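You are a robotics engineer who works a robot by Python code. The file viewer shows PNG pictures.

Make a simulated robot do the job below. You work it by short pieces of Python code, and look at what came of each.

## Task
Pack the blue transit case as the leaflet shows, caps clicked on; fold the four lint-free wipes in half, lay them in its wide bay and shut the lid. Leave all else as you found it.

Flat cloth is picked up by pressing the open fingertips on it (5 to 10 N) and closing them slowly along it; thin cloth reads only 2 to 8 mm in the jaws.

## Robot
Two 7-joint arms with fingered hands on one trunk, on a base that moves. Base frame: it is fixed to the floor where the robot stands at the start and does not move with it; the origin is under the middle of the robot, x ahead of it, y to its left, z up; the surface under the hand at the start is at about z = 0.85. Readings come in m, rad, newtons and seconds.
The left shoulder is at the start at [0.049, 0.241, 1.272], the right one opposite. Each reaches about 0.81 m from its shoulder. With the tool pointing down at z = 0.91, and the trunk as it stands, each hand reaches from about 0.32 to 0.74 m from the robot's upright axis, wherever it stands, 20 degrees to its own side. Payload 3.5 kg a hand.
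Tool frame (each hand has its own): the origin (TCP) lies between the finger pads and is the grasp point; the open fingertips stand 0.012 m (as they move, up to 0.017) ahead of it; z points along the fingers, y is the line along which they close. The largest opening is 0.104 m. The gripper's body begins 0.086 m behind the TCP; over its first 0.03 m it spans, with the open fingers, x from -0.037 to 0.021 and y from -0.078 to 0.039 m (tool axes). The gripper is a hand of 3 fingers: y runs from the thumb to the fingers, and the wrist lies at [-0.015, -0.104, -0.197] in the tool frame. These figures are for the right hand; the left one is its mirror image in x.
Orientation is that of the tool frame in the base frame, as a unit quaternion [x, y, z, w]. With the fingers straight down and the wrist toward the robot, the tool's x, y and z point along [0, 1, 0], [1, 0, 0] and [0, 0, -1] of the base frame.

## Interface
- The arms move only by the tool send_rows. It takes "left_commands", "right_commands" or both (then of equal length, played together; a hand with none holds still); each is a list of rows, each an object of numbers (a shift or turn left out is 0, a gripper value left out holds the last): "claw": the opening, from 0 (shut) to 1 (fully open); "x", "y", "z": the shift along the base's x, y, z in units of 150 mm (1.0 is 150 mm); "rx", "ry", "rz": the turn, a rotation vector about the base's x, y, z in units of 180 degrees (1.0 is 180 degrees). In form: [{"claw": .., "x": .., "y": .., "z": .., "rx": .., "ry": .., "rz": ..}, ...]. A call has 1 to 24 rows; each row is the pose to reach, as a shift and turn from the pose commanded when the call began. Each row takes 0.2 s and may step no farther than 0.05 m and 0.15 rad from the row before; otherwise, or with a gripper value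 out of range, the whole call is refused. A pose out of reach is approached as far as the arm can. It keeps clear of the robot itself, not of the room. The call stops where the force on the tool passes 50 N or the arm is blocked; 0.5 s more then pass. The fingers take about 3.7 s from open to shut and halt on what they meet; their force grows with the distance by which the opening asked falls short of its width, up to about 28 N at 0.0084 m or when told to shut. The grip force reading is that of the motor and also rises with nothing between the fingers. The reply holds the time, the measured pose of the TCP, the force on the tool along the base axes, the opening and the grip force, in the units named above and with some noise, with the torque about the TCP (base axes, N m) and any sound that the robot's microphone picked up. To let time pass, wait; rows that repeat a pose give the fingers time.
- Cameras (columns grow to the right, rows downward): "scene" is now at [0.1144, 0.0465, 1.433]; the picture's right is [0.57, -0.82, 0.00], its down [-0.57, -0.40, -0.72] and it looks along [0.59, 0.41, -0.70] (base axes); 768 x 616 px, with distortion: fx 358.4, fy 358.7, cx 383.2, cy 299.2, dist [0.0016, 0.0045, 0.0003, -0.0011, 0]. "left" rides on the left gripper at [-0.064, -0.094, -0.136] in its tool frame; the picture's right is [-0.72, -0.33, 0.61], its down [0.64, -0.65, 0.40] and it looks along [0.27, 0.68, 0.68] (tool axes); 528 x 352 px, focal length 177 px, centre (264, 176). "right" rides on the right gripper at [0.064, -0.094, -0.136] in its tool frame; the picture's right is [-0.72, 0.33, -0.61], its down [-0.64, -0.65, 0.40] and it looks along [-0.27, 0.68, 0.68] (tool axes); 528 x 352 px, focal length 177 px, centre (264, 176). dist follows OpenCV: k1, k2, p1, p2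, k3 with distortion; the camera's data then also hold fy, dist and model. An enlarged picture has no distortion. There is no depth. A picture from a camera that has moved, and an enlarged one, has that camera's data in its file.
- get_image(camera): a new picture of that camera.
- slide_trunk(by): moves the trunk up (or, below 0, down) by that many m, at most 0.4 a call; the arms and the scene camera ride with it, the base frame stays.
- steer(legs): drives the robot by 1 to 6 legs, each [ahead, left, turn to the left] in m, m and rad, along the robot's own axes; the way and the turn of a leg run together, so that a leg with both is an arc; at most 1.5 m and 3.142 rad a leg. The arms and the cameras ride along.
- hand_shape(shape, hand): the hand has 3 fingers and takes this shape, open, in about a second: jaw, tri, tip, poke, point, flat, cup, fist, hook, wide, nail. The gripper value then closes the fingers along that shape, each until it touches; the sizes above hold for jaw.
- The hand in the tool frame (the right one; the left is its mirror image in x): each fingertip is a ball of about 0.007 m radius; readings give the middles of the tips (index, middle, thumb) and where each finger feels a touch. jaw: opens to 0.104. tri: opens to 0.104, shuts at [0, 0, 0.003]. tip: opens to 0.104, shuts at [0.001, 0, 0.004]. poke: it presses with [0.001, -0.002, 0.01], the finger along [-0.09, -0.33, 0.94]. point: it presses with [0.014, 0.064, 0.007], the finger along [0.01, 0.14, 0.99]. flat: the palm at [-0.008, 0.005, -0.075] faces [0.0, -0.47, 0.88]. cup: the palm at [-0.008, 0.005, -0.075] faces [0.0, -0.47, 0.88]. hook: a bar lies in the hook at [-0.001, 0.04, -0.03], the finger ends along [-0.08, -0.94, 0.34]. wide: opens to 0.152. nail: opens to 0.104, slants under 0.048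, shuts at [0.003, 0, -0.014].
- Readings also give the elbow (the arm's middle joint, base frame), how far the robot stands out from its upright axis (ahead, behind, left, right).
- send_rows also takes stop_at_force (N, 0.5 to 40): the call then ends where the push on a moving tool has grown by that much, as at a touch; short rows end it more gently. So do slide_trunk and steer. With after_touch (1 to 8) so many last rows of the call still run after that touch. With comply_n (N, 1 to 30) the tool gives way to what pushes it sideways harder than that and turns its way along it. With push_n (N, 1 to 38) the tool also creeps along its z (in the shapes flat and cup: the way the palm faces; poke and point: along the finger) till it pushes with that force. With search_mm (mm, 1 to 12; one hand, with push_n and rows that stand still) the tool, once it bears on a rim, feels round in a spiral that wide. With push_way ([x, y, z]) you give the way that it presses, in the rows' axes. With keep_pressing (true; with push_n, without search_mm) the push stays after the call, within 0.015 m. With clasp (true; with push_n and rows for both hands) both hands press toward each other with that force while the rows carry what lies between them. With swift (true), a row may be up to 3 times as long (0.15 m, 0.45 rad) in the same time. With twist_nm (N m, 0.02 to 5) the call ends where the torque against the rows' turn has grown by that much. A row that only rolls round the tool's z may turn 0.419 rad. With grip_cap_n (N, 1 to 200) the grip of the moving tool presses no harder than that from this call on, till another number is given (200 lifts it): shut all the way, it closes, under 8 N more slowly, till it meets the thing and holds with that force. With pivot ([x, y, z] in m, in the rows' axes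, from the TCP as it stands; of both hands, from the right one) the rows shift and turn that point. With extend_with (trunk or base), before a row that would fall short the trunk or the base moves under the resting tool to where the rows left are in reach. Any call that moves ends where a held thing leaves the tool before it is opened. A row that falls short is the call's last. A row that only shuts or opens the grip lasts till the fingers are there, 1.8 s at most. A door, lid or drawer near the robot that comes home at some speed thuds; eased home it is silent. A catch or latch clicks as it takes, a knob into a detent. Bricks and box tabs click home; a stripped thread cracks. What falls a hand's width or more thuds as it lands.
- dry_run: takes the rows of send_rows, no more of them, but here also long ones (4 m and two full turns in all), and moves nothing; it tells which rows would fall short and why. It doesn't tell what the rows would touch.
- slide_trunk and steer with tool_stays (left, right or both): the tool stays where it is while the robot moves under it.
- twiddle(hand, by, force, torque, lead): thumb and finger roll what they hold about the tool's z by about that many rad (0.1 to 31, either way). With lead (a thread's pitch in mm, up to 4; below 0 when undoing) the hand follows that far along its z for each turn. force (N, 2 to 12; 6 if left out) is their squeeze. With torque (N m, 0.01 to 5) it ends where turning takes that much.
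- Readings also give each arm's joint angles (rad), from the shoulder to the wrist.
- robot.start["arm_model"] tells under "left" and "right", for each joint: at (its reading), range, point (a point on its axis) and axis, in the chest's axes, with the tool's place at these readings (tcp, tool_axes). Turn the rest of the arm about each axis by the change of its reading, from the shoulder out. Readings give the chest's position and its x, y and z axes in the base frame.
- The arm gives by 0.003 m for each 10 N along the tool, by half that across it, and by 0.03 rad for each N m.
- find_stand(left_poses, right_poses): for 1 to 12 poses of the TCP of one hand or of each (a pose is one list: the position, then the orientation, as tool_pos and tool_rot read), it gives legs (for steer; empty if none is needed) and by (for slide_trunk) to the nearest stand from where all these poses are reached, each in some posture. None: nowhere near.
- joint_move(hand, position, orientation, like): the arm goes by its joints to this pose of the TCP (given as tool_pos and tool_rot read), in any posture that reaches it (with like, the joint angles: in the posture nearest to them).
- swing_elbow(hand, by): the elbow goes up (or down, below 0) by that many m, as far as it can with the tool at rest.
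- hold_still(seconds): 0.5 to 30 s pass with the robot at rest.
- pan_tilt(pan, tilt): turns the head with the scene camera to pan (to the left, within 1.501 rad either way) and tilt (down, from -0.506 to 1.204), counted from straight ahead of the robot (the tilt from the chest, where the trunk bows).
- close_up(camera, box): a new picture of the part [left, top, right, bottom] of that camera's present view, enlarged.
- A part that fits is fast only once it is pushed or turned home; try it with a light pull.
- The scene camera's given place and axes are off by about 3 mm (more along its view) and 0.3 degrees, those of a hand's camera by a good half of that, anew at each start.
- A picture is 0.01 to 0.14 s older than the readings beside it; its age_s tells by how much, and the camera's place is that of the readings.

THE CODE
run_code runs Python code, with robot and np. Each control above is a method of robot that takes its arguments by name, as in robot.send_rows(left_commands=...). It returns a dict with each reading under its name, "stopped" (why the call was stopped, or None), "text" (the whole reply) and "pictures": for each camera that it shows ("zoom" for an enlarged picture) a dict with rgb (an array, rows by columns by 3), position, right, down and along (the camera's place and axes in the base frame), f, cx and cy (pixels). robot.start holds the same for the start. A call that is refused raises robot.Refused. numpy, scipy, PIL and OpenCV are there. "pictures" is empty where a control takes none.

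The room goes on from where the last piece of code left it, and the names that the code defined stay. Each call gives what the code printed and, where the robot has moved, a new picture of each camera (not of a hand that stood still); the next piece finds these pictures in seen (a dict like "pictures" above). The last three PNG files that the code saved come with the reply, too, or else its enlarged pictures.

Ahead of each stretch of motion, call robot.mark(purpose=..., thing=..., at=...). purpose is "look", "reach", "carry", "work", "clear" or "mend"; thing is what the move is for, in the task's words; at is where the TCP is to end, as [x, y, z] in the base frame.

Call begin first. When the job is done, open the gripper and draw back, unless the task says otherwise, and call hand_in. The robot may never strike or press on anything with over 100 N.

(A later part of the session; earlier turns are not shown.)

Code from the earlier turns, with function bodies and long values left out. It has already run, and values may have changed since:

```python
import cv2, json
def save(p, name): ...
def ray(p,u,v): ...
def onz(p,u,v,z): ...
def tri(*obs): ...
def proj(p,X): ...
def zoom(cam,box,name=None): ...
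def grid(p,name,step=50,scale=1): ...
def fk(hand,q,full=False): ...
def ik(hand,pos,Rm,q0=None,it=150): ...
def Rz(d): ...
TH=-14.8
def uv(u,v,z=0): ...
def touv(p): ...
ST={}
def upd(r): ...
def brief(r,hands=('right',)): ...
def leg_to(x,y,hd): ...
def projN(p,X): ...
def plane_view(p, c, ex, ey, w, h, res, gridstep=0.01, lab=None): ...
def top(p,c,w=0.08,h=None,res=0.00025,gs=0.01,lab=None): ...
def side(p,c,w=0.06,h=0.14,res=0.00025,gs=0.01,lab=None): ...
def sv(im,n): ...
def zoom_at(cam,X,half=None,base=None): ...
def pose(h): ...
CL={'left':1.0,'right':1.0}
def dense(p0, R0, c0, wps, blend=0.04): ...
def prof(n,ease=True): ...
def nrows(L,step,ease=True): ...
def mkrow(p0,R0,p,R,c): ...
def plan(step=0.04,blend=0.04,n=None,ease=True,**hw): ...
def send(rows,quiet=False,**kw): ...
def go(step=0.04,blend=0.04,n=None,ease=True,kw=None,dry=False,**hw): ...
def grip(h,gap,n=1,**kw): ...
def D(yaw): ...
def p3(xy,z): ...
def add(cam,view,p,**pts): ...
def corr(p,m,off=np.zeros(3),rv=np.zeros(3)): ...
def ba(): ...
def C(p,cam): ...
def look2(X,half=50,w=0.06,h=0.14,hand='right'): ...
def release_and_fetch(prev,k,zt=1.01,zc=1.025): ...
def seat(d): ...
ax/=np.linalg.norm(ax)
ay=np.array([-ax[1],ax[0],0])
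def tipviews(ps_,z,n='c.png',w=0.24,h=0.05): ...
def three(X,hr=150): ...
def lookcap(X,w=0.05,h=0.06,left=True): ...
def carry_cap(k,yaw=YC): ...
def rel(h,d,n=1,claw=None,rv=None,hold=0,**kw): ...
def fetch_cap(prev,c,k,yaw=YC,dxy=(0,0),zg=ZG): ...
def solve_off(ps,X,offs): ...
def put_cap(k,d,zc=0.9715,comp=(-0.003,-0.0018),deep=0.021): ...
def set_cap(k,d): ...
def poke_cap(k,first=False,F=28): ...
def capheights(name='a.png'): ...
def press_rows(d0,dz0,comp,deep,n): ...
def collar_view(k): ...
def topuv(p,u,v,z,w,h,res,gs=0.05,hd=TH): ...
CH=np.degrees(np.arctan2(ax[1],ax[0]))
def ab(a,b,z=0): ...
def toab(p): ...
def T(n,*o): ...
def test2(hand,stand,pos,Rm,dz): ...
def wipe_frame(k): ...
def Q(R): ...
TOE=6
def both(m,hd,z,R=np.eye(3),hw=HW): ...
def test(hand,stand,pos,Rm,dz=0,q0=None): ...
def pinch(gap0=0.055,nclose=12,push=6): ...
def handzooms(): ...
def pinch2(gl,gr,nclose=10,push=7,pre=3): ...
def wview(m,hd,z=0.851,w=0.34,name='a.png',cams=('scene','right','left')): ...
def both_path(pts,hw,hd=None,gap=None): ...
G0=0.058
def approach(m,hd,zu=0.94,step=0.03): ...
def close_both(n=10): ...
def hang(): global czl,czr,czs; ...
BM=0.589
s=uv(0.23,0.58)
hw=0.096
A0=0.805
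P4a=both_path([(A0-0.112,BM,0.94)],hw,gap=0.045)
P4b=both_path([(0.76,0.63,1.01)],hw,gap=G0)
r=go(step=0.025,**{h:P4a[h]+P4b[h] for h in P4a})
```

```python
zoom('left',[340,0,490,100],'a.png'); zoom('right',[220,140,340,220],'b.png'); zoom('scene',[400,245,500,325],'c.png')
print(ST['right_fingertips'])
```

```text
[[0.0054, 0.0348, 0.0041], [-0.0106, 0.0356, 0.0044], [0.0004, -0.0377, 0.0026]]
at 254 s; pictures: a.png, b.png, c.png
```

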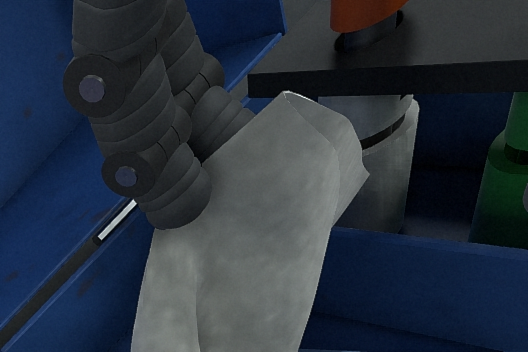

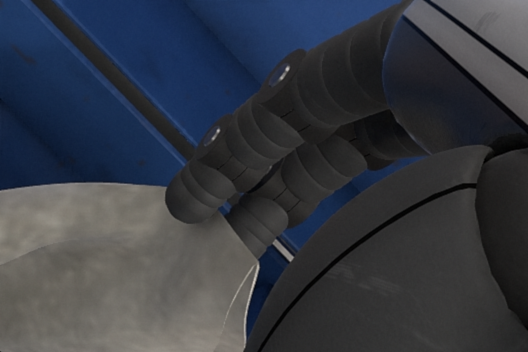

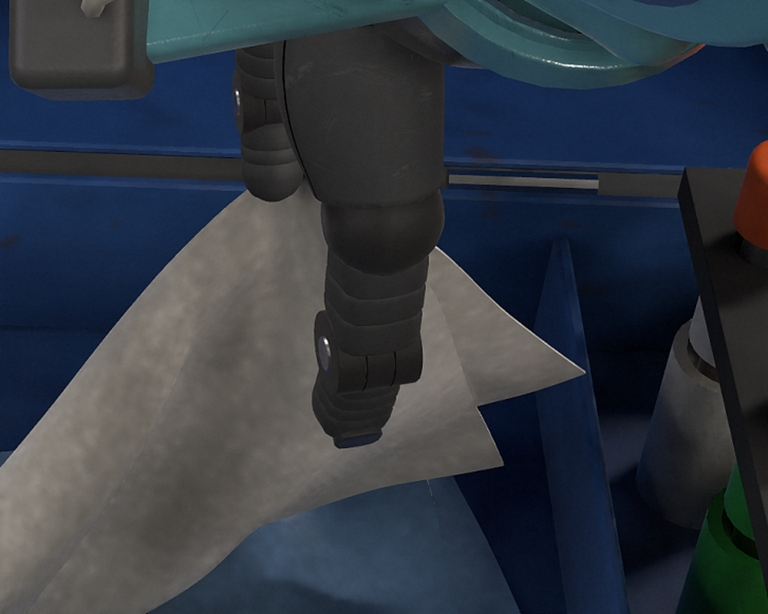

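```python
pr_,Rr=pose('right'); tw=ab(0.75,0.60,1.185)
robot.mark(purpose='mend',thing='white wipe',at=tw.tolist())
pl,Rl=pose('left')
w=dict(right=[(ab(0.75,0.57,1.09),Rr,0.0),(tw,Rr,0.0)],left=[(ab(0.74,0.85,1.02),Rl,G0)])
x=go(step=0.02,dry=True,**w)
r=grip('right',0.0,n=2); print(ST['right_fingertips'])
r=go(step=0.02,**w)
save(zoom_at('scene',ab(0.75,0.6,1.03),half=150),'a.png')
```

```text
11 rows: every row is in reach
left fingertips at the last pose, as now bent (base frame): [[1.0, 0.553, 1.016], [1.007, 0.57, 1.016], [0.937, 0.588, 1.017]]
right fingertips at the last pose, as now bent (base frame): [[0.936, 0.331, 1.181], [0.933, 0.315, 1.181], [0.865, 0.341, 1.182]]
t=256.9 stop=None | right pos [0.8894 0.2676 1.0103] F [-0.7 -0.4  0. ] T [ 0.04 -0.1   0.02] gap 0.0000 gf 2.9
[[0.006, 0.0028, 0.0041], [-0.0113, 0.0009, 0.0018], [-0.0003, -0.005, 0.0019]]
t=259.6 stop=None | right pos [0.9009 0.3328 1.1844] F [-0.5  0.1  0.2] T [-0.03 -0.05 -0.01] gap 0.0000 gf 3.4 | left pos [0.9702 0.5726 1.0207] F [ 0.  -0.7  0.2] T [ 0.1  -0.03  0.05] gap 0.0565 gf 0.1
at 260 s; pictures: scene, right, left, a.png
```

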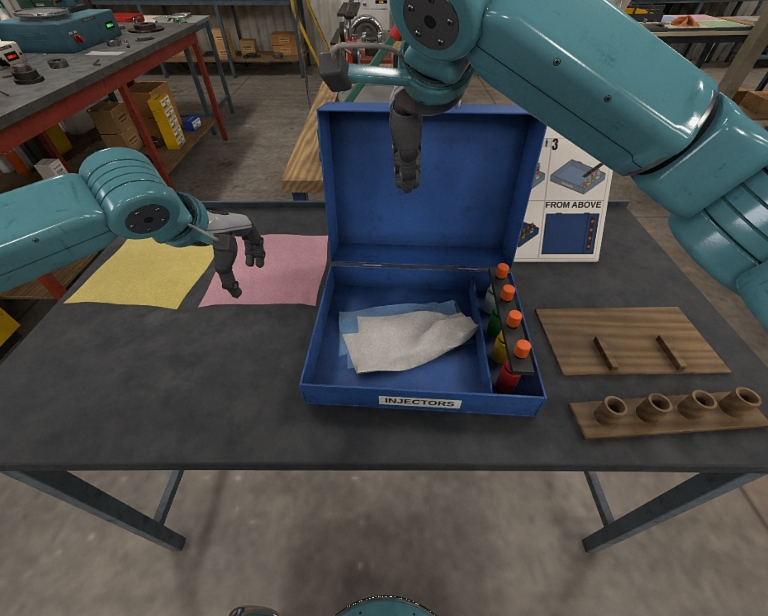

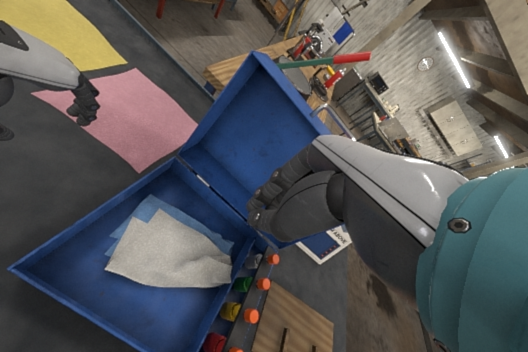

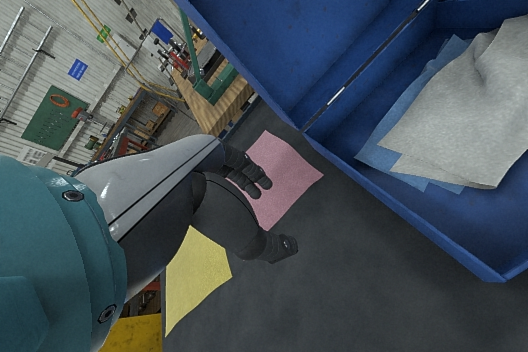

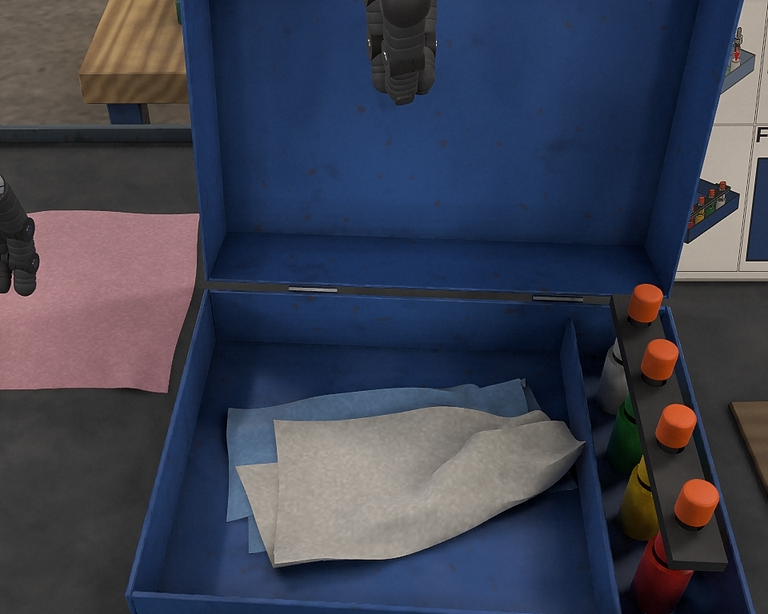

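```python
zs=zoom('scene',[325,280,500,400],'a.png'); zr=zoom('right',[85,180,265,300],'b.png'); zl=zoom('left',[345,10,528,200])
czs,czr,czl=C(zs,'scene'),C(zr,'right'),C(zl,'left')
sv(np.hstack([plane_view(p,ab(0.757,0.598,0.865),-ay,ax,0.32,0.24,0.0006,0.025) for p in (czs,czr)]),'c.png')
```

```text
at 260 s; pictures: a.png, b.png, c.png
```

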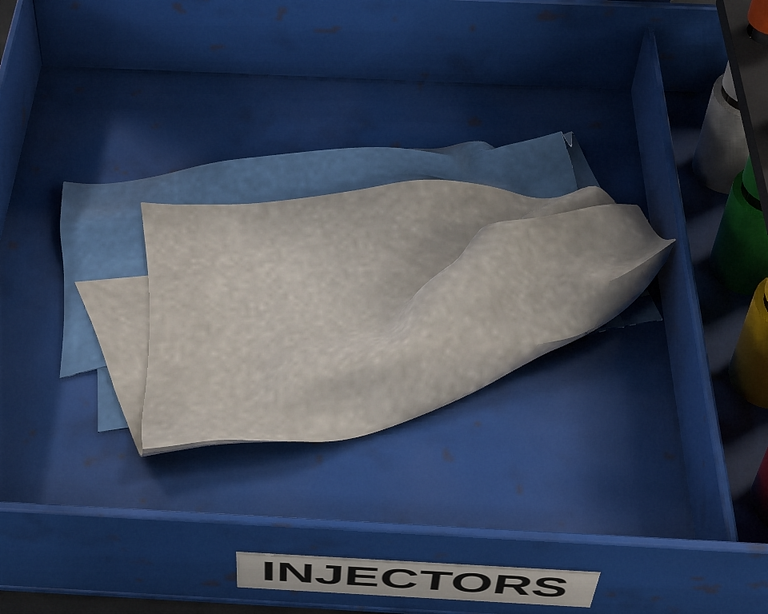

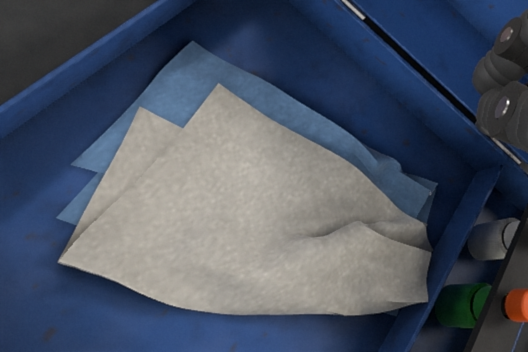

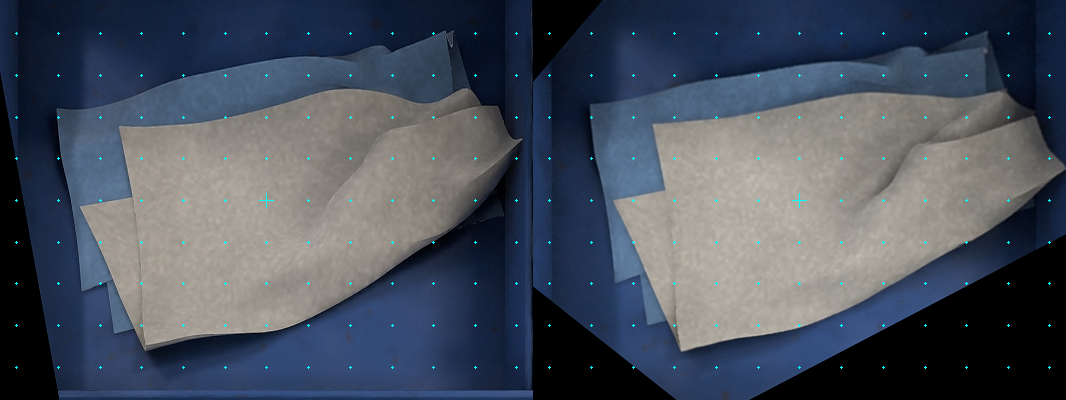

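```python
tA=ab(0.768,0.660,0.88); RA=D(CH-TOE)
robot.mark(purpose='mend',thing='white wipe',at=p3(tA,0.873).tolist())
CL['right']=0
r=go(step=0.025,left=[(p3(tA,0.975),RA,0.045),(tA,RA,0.045)],right=[(ab(0.74,0.42,1.10),D(CH+TOE),0.045)])
r=send({'left':[dict(claw=0.045/0.104)]*6},push_n=4); print(ST['left_fingertips'])
r=send({'left':[dict(claw=0.0)]*5},push_n=4); print(ST['left_fingertips'])
pl,Rl=pose('left')
r=go(step=0.012,left=[(p3(pl,0.92),)])
zoom('scene',[305,270,480,400],'a.png')
```

```text
t=263.0 stop=None | left pos [0.9369 0.3851 0.8797] F [ 0.3 -0.1  0. ] T [0.03 0.04 0.  ] gap 0.0454 gf 0.0 | right pos [0.8348 0.1651 1.1004] F [ 0.2 -0.3  0.2] T [0.03 0.04 0.03] gap 0.0443 gf 0.0
t=264.5 stop=None | left pos [0.937  0.3849 0.8705] F [ 0.  -0.3  0.9] T [0.08 0.04 0.05] gap 0.0454 gf 0.1
[[-0.0055, 0.0297, 0.0034], [0.0111, 0.0297, 0.0031], [-0.0003, -0.0299, 0.0034]]
t=267.9 stop=None | left pos [0.9369 0.3837 0.8723] F [-0.6 -0.2  4. ] T [-0.01  0.04  0.02] gap 0.0000 gf 28.0
[[-0.0057, 0.0025, 0.004], [0.0134, 0.0029, 0.0044], [0.0001, -0.0102, 0.004]]
t=269.5 stop=None | left pos [0.9366 0.3851 0.918 ] F [ 0.3  0.  -0.4] T [ 0.    0.03 -0.01] gap 0.0000 gf 27.7
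at 270 s; pictures: scene, right, left, a.png
```

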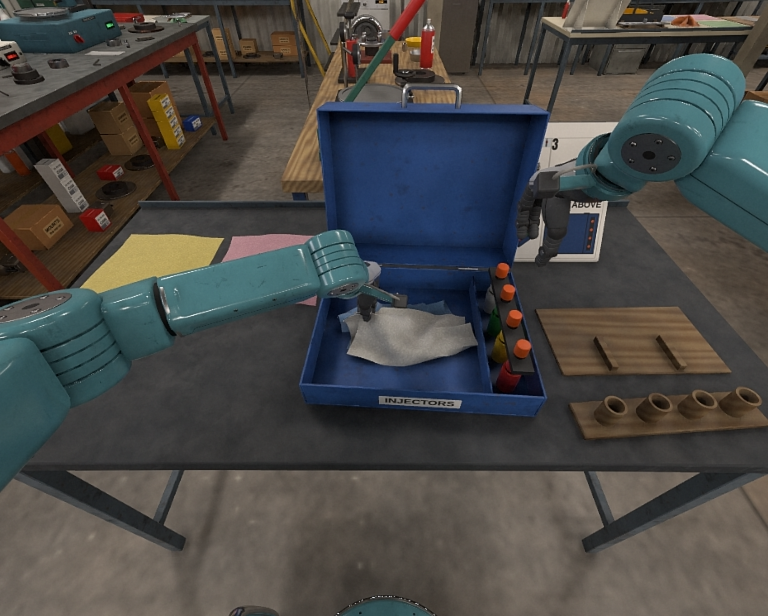

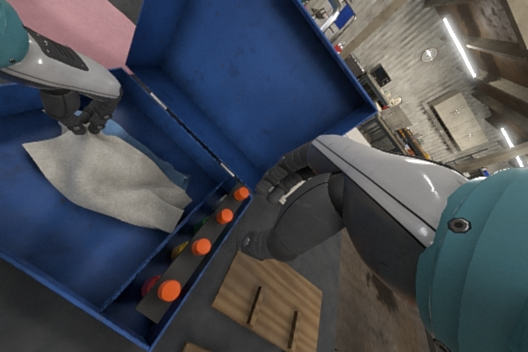

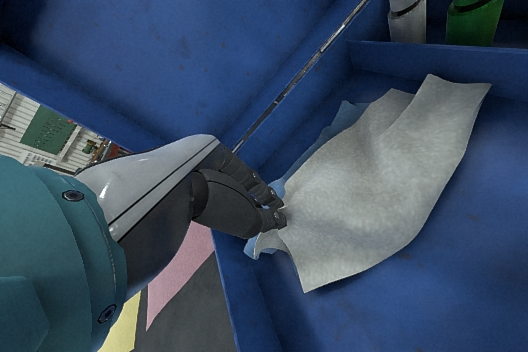

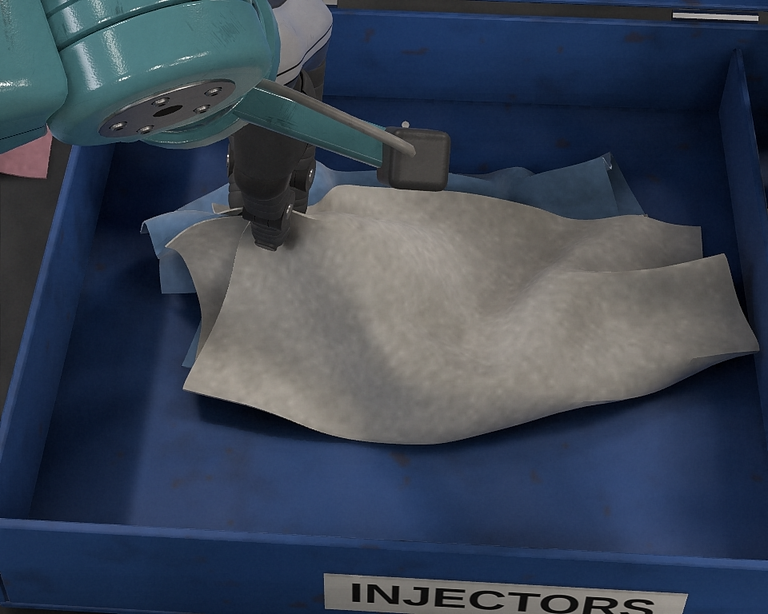

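```python
zoom('right',[10,90,160,190],'a.png'); zoom('left',[215,160,365,280],'b.png'); zoom('scene',[330,285,410,350],'c.png')
```

```text
at 270 s; pictures: a.png, b.png, c.png
```

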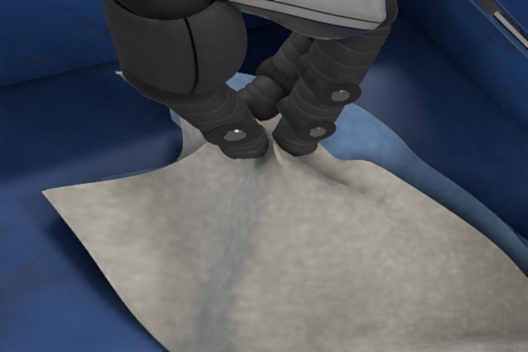

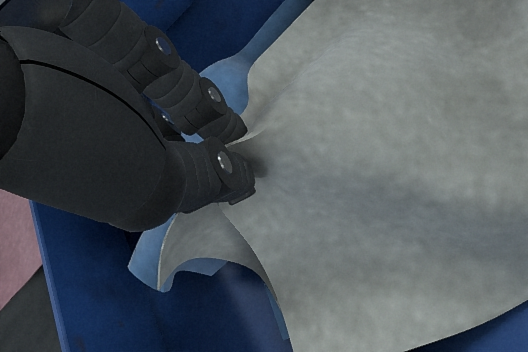

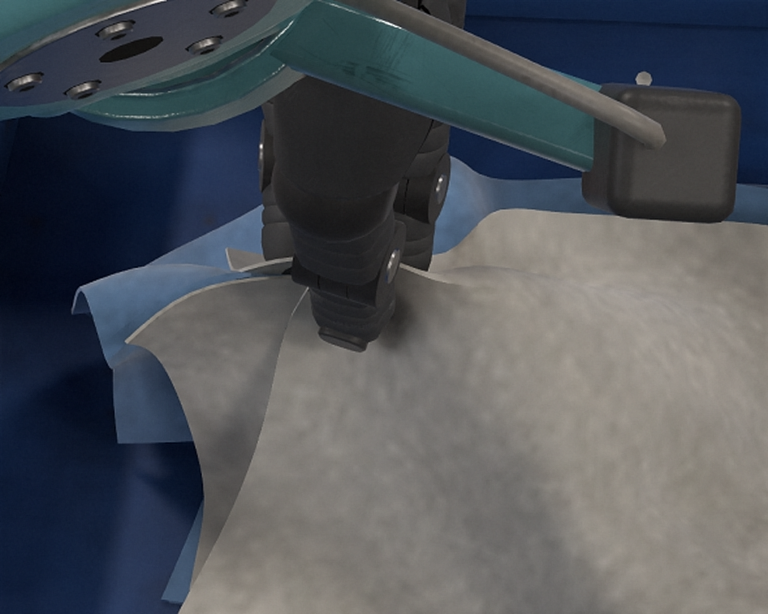

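```python
pl,Rl=pose('left'); CL['left']=0
r=go(step=0.015,left=[(p3(tA,0.875),RA,0.0)])
r=grip('left',0.048)
r=go(step=0.015,left=[(p3(tA,0.925),RA,0.048)])
zs=zoom('scene',[305,270,500,400],'a.png'); zr=zoom('right',[10,90,220,240],'b.png'); zl=zoom('left',[230,50,528,300])
czs,czr,czl=C(zs,'scene'),C(zr,'right'),C(zl,'left')
sv(np.hstack([plane_view(p,ab(0.757,0.598,0.865),-ay,ax,0.32,0.26,0.0006,0.025) for p in (czs,czl)]),'c.png')
```

```text
t=271.0 stop=None | left pos [0.937  0.3839 0.8752] F [0.4 0.3 1. ] T [ 0.01  0.08 -0.01] gap 0.0000 gf 27.5
t=272.2 stop=None | left pos [0.937  0.384  0.8752] F [0.  0.1 0.4] T [0.03 0.04 0.02] gap 0.0475 gf 0.1
t=273.7 stop=None | left pos [0.9368 0.3848 0.9254] F [ 0.  -0.3 -0.5] T [ 0.03 -0.01  0.02] gap 0.0475 gf 0.0
at 274 s; pictures: scene, left, a.png, b.png, c.png
```

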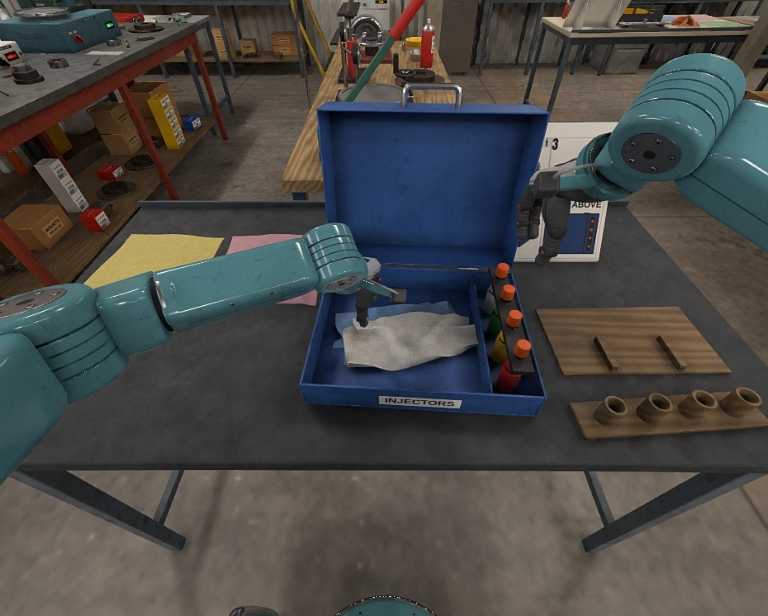

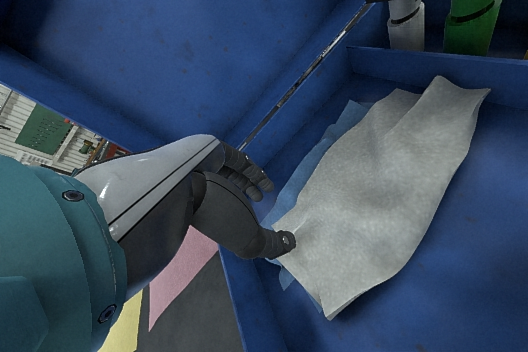

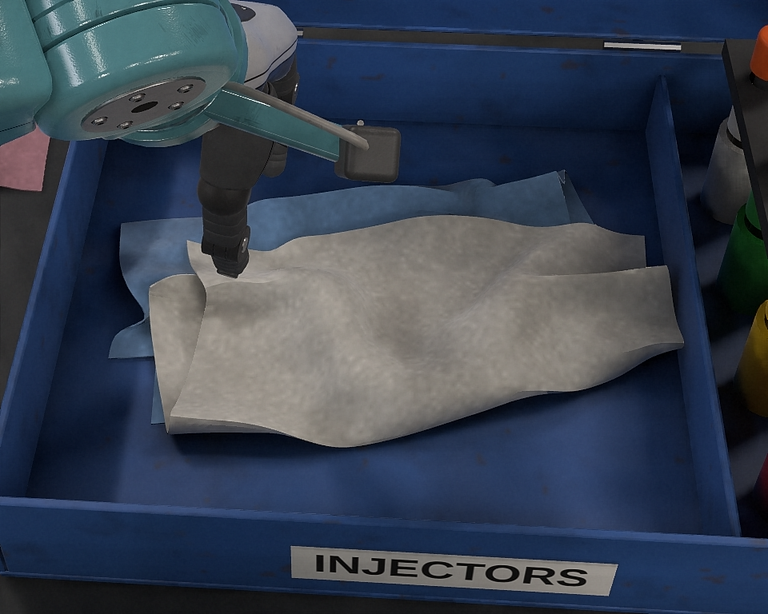

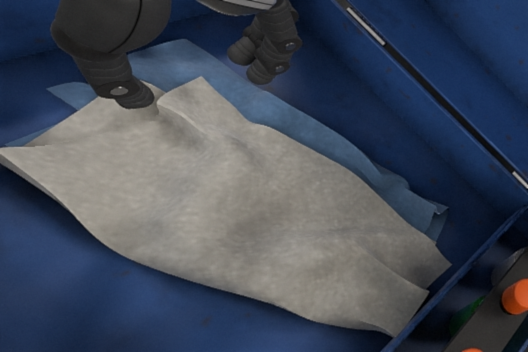

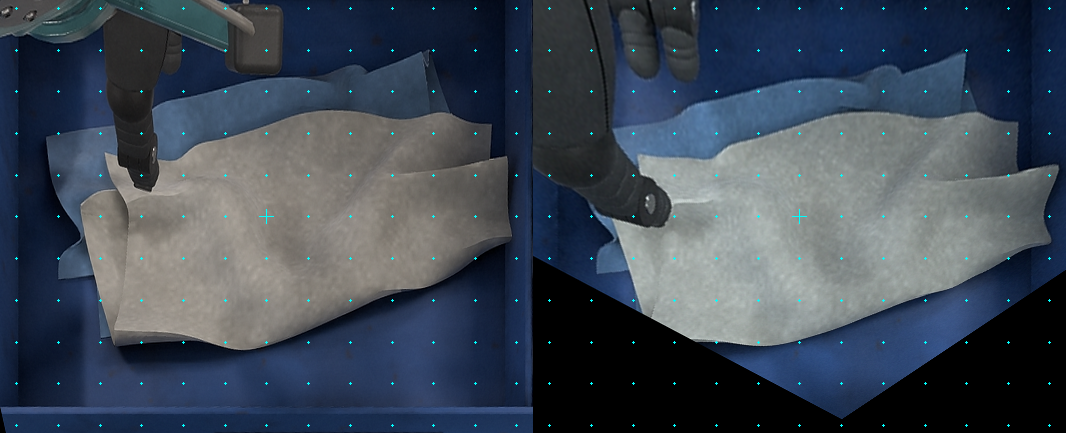

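```python
cl0=C(seen['left'],'left')
T('hump back',(czs,668,267),(czr,431,288),(cl0,439,76))
T('fold end R',(czs,683,345),(czr,395,338),(cl0,490,89))
T('top-right corner',(czs,644,236),(czr,451,262),(cl0,421,95))
T('top-left corner',(czs,187,241),(czr,201,77))
T('blue top-left',(czs,108,358),(czr,47,88),(cl0,283,290))
T('blue fold-left',(czs,120,223),(czr,184,40))
T('fold end L',(czs,169,433),(cl0,330,320))
# plane-sweep depth of the cloth surface
def sweep(ps,c,w=0.30,h=0.24,res=0.001,zs_=np.arange(0.85,0.915,0.002)):
    best=None; costs=[]
    for z in zs_:
        ims=[cv2.cvtColor(plane_view(p,p3(c,z),-ay,ax,w,h,res,None),cv2.COLOR_RGB2GRAY).astype(np.float32) for p in ps]
        ns=[]
        for im in ims:
            d=cv2.GaussianBlur(im,(0,0),0.8)-cv2.GaussianBlur(im,(0,0),4); ns.append(d/np.sqrt(cv2.GaussianBlur(d*d,(0,0),6)+0.05))
        cst=sum(cv2.GaussianBlur(ns[i]*ns[j],(0,0),5) for i in range(len(ns)) for j in range(i))
        costs.append(cst)
    costs=np.array(costs); return zs_[costs.argmax(0)],costs.max(0)
Z,Qc=sweep([czs,czl,czr],ab(0.757,0.598))
for a in np.arange(0.84,0.66,-0.015):
    print('%.3f'%a,' '.join('%3d'%round((Z[int(120-(a-0.757)*1000),int(150-(b-0.598)*1000)]-0.85)*1000) for b in np.arange(0.73,0.455,-0.015)))
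print('     ',' '.join('%3d'%round(b*1000) for b in np.arange(0.73,0.455,-0.015)))
```

```text
hump back [0.8827 0.1901 0.8828] ab [0.7778 0.4586 0.8828] uv [0.8049 0.4093 0.8828] [0.001, 0.0033, 0.0024]
fold end R [0.8444 0.1965 0.8707] ab [0.7394 0.4527 0.8707] uv [0.7662 0.4057 0.8707] [0.0005, 0.0005, 0.0002]
top-right corner [0.9083 0.1869 0.867 ] ab [0.8031 0.4637 0.867 ] uv [0.8305 0.4128 0.867 ] [0.0055, 0.0122, 0.0175]
top-left corner [0.9721 0.409  0.8659] ab [0.7936 0.6946 0.8659] uv [0.8353 0.6438 0.8659] [0.0004, 0.0004]
blue top-left [0.9179 0.4593 0.8557] ab [0.7263 0.7252 0.8557] uv [0.7701 0.6786 0.8557] [0.0001, 0.0003, 0.0004]
blue fold-left [1.     0.4393 0.8575] ab [0.8106 0.7321 0.8575] uv [0.8546 0.6802 0.8575] [0.001, 0.001]
fold end L [0.8626 0.4395 0.8649] ab [0.6801 0.689  0.8649] uv [0.7217 0.6453 0.8649] [0.0003, 0.0003]
0.840  40  56  60  40  52   8  12  14  18  18  20  18  20  20  26  24   6   0   8
0.825  18   4  28   6  12  20  22  22  24   8  14  16  16  12  10  10  10   6   4
0.810   8   8  12  12  22  28   8  10  12  16  20  22  22  18  14  16  18  10   6
0.795  12  12  16  14  12  12  18  18   8   8   8  10  10  10  20  18  38  10   8
0.780  12  16  18  20  64  16  30  16  12  10  10  10  10  24  28  56  30  32  32
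0.765  18  24  20   2  22  26  28  26  20  10   8  10  20  28  32  32  34  36  26
0.750   0  10  14   4  10  12  22  28  24  12  10  12  24  28  22  20  22  18  20
0.735   4  12  12   8  10  10  16  24  24  14  12  18  24  26  20  18  22  14  18
0.720  54   8   8   8   8   8  10  22  24  22  22  22  24  24  16  12  12  14  48
0.705  36  60   8   8  10   8  10  10  18  24  24  10  12  14  18  16  14  34  34
0.690   0  10  48  22  14  20  16  12   8   8  10  12  14  18  56  28  30  64   0
0.675   0  18  14  14  14  18  18  14  10  10   8   8   6  64  26  28  64  64   0
      730 715 700 685 670 655 640 625 610 595 580 565 550 535 520 505 490 475 460
at 274 s; pictures: none, as the robot has not moved
```

```python
tH=ab(0.767,0.497,0.8835); RH=D(CH+TOE)
robot.mark(purpose='mend',thing='white wipe',at=tH.tolist())
pl,Rl=pose('left')
r=go(step=0.025,blend=0.03,left=[(p3(pl,1.0),Rl,0.045),(ab(0.73,0.85,1.03),Rl,0.045)],right=[(ab(0.762,0.495,1.03),RH,0.048),(tH,RH,0.048)])
r=grip('right',0.0,n=2); print(ST['right_fingertips'])
r=go(step=0.012,right=[(ab(0.767,0.503,0.93),RH,0.0)])
zoom('scene',[305,270,500,400],'a.png'); zoom('left',[320,0,528,160],'b.png')
```

```text
t=276.7 stop=None | left pos [0.9603 0.5768 1.0295] F [ 0.1 -0.7 -0.5] T [ 0.08 -0.03  0.04] gap 0.0454 gf 0.1 | right pos [0.8844 0.2307 0.8839] F [-0.4  0.1  0.5] T [-0.02 -0.03  0.  ] gap 0.0475 gf 0.0
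t=279.9 stop=None | right pos [0.8846 0.2302 0.8837] F [-0.3  0.1  0.2] T [-0.02 -0.01  0.  ] gap 0.0000 gf 28.4
[[0.0075, 0.0042, 0.0045], [-0.0128, -0.0015, 0.0043], [0.0018, -0.0073, 0.0034]]
t=281.5 stop=None | right pos [0.8862 0.2355 0.9305] F [-0.4  0.5 -0.4] T [-0.06 -0.08 -0.03] gap 0.0000 gf 27.5
at 282 s; pictures: scene, right, left, a.png, b.png
```

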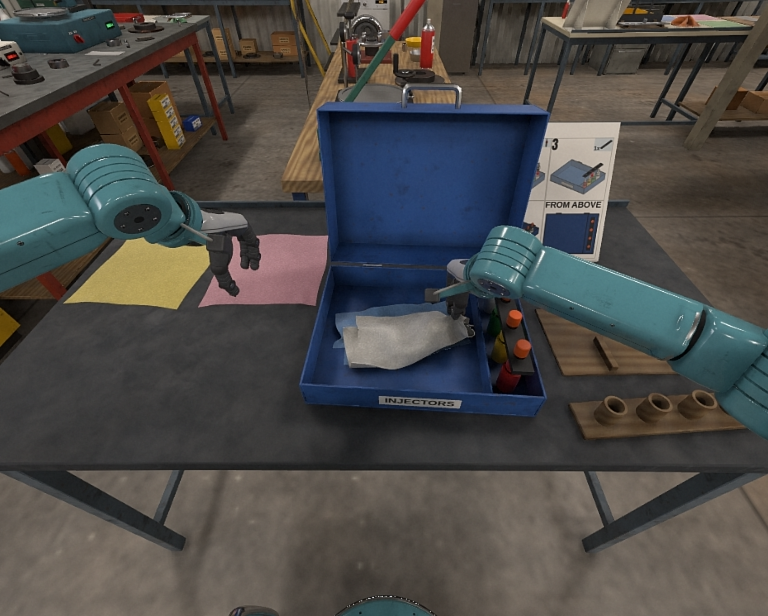

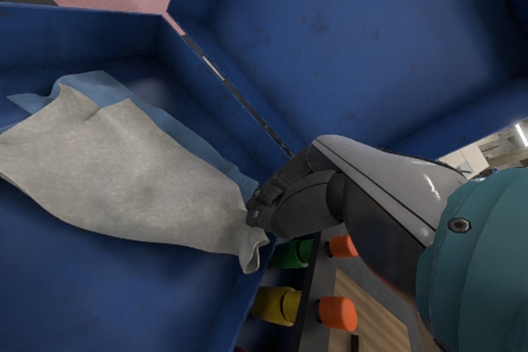

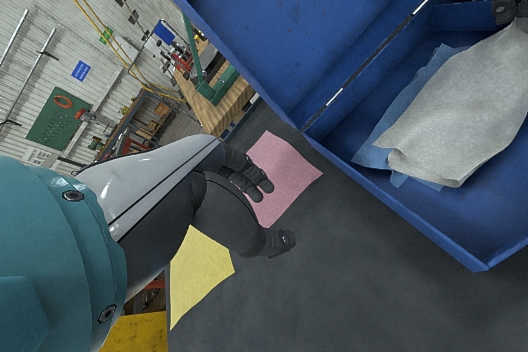

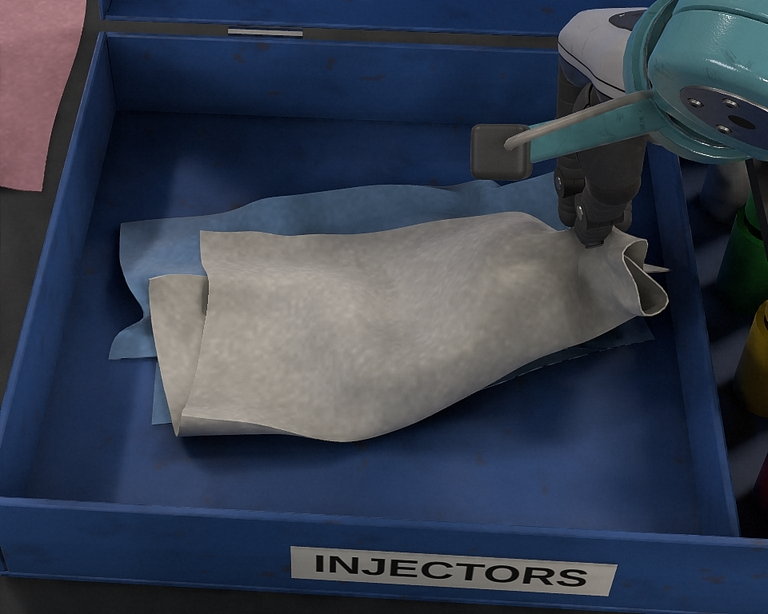

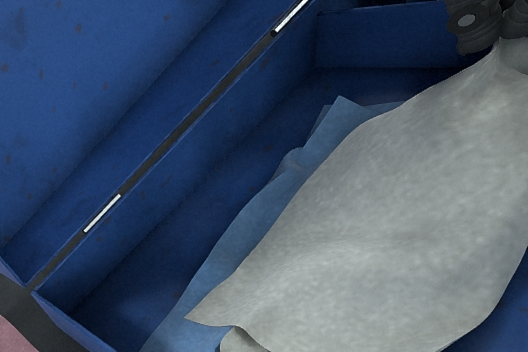

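```python
tw=ab(0.74,0.62,1.19)
robot.mark(purpose='mend',thing='white wipe',at=tw.tolist())
r=go(step=0.025,right=[(ab(0.76,0.56,1.06),RH,0.0),(tw,RH,0.0)])
zoom('scene',[290,130,530,400],'a.png'); zoom('left',[250,0,528,200],'b.png')
```

```text
t=284.7 stop=None | right pos [0.8977 0.355  1.1896] F [-1.   0.5 -0.5] T [-0.08 -0.17 -0.03] gap 0.0000 gf 27.6
at 285 s; pictures: scene, right, a.png, b.png
```

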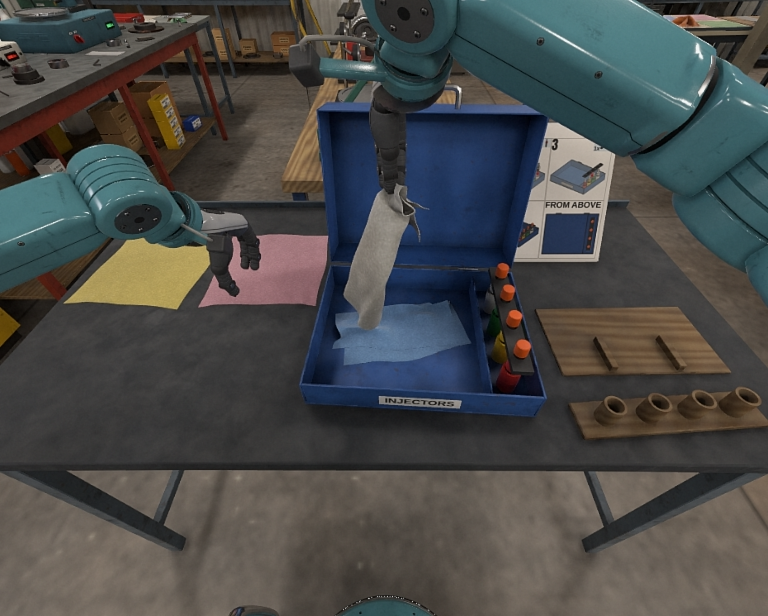

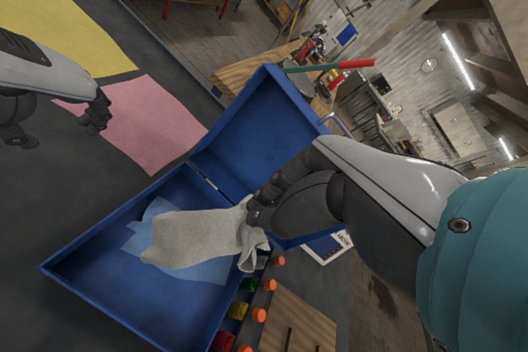

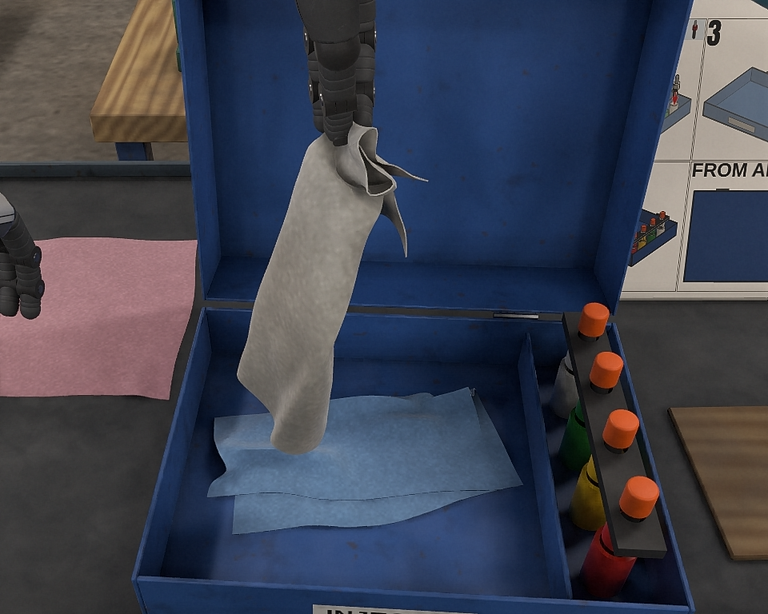

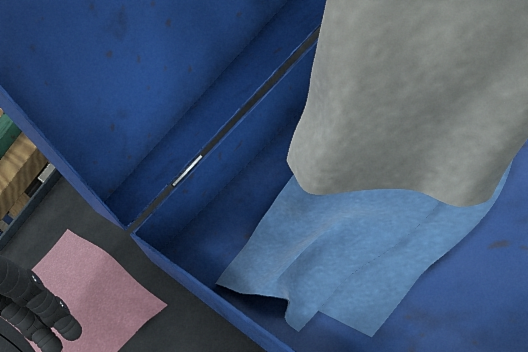

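```python
zs=zoom('scene',[325,285,485,385],'a.png'); czs=C(zs,'scene')
sv(plane_view(czs,ab(0.757,0.598,0.857),-ay,ax,0.32,0.24,0.0004,0.025),'c.png')
```

```text
at 286 s; pictures: a.png, c.png
```

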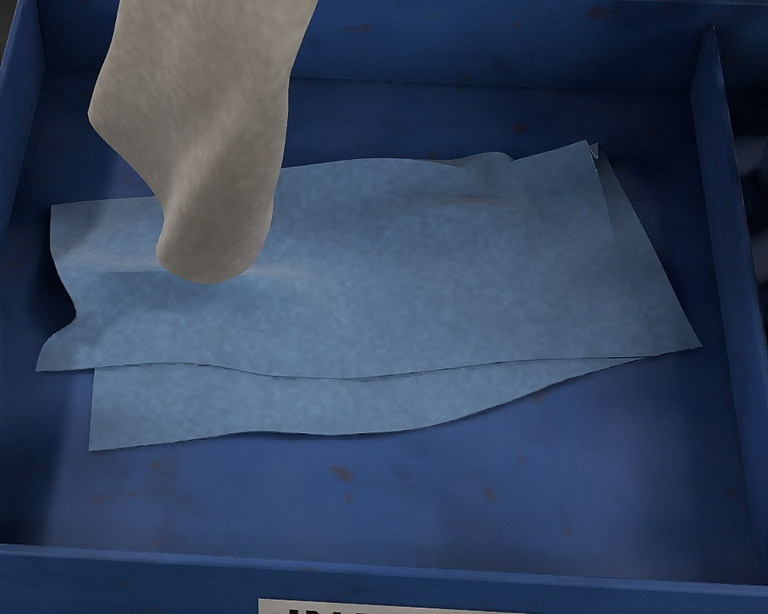

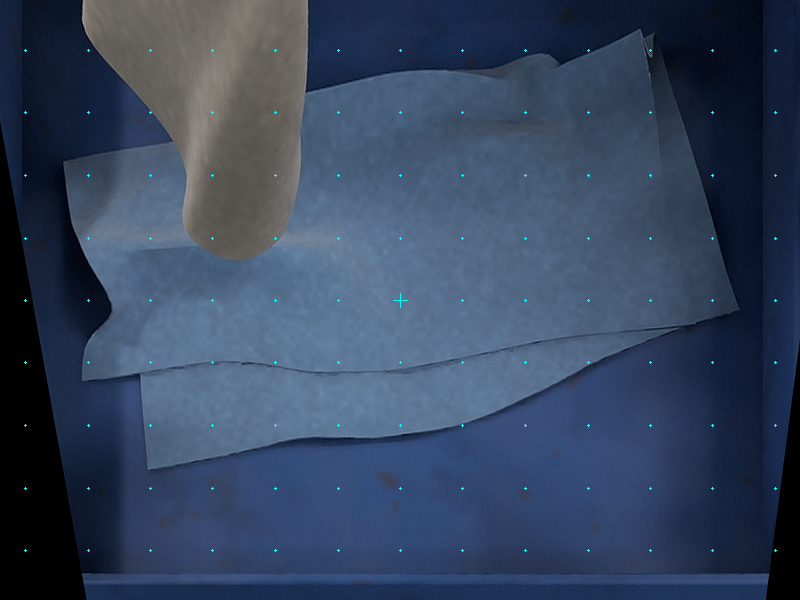

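```python
tB=ab(0.738,0.7135,0.876); RA=D(CH-3)
robot.mark(purpose='mend',thing='blue wipe',at=ab(0.705,0.70,0.866).tolist())
rows=plan(step=0.025,blend=0.03,left=[(ab(0.738,0.725,0.98),RA,0.004),(tB,RA,0.004)],right=[(ab(0.74,0.50,1.19),RH,0.0)])
for x in rows['left']: x['claw']=0.004/0.104
r=send(rows); print(ST['left_fingertips'])
r=rel('left',[0,0,-0.016],n=6,stop_at_force=3)
zoom('scene',[305,285,465,385],'a.png'); zoom('left',[215,130,395,250],'b.png')
```

```text
t=288.6 stop=None | left pos [0.9255 0.444  0.8755] F [0.7 0.  0.6] T [0.03 0.14 0.  ] gap 0.0047 gf 0.0 | right pos [0.86   0.2414 1.19  ] F [-0.3  0.7 -0.1] T [-0.1  -0.03 -0.04] gap 0.0000 gf 27.8
[[-0.0074, 0.0093, 0.0041], [0.011, 0.0097, 0.004], [-0.0005, -0.0102, 0.003]]
t=290.1 stop=stopped in row 5 (left hand): the force on the tool changed by as much as was asked; the commanded pose now lies on the row's line, as far along as the tool got | left pos [0.9262 0.4441 0.8694] F [ 0.1 -0.7  0.9] T [0.09 0.02 0.06] gap 0.0047 gf 0.0
   >> ["stopped in row 5 (left hand): the force on the tool changed by as much as was asked; the commanded pose now lies on the row's line, as far along as the tool got"]
at 290 s; pictures: scene, right, left, a.png, b.png
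```

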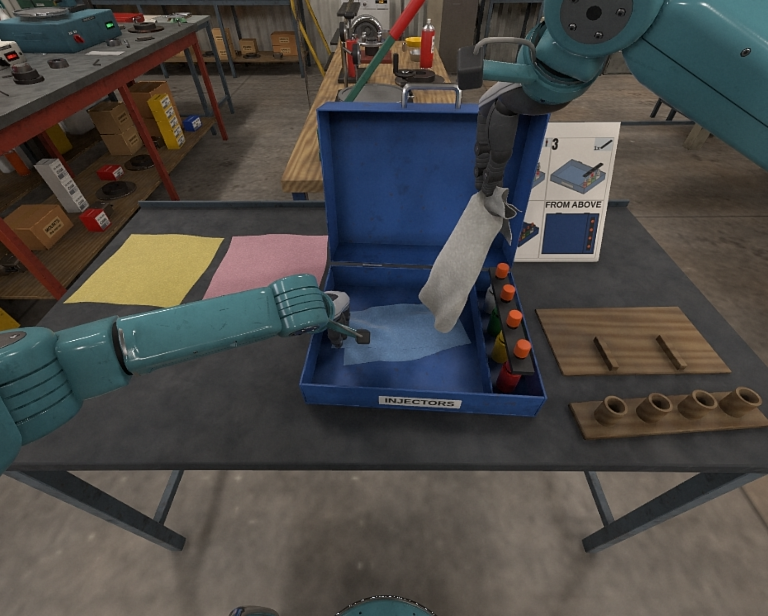

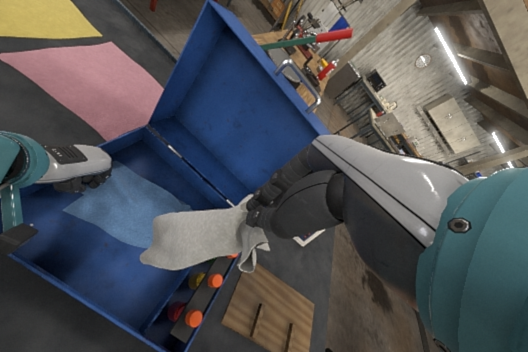

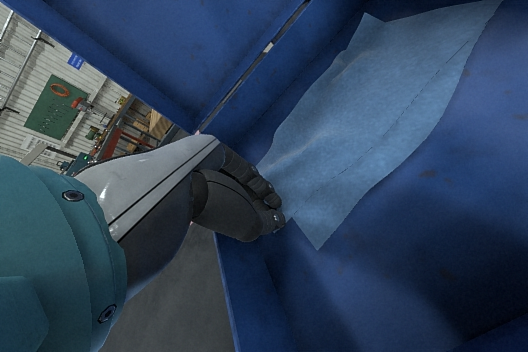

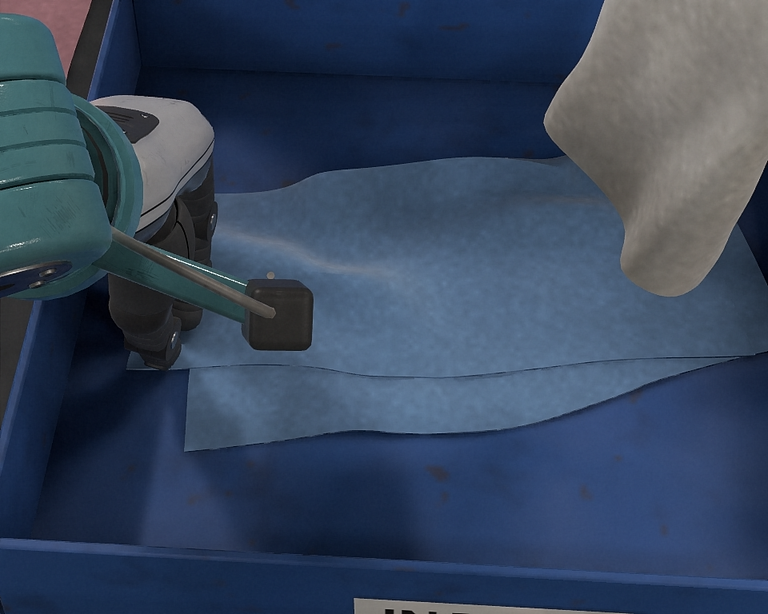

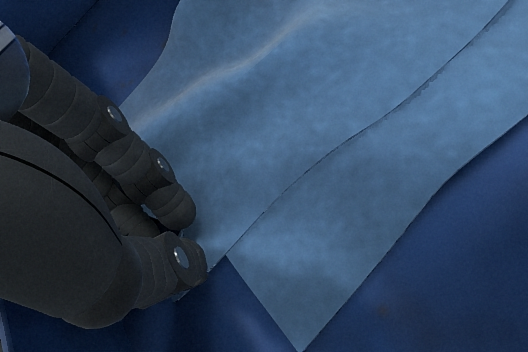

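```python
d=ab(-0.032,-0.006,0)/0.15
rows=[dict(z=-0.0012/0.15)]+[dict(x=float(d[0]*i/5),y=float(d[1]*i/5),z=-0.0012/0.15) for i in range(1,6)]
r=send({'left':rows})
zoom('left',[215,130,395,250],'b.png')
pl,Rl=pose('left')
rows=plan(step=0.025,blend=0.02,left=[(p3(pl,0.95),RA,0.02),(ab(0.73,0.85,1.02),D(CH-TOE),0.045)])
r=send(rows)
zs=zoom('scene',[325,285,485,385],'a.png'); czs=C(zs,'scene')
sv(plane_view(czs,ab(0.757,0.598,0.857),-ay,ax,0.32,0.24,0.0004,0.025),'c.png')
```

```text
t=291.7 stop=None | left pos [0.8933 0.4492 0.869 ] F [ 1.3 -0.4  2.4] T [0.01 0.09 0.01] gap 0.0050 gf 0.0
t=294.3 stop=None | left pos [0.9607 0.5766 1.0189] F [ 0.5 -0.6 -0.4] T [0.07 0.03 0.03] gap 0.0439 gf 0.0
at 294 s; pictures: scene, left, b.png, a.png, c.png
```

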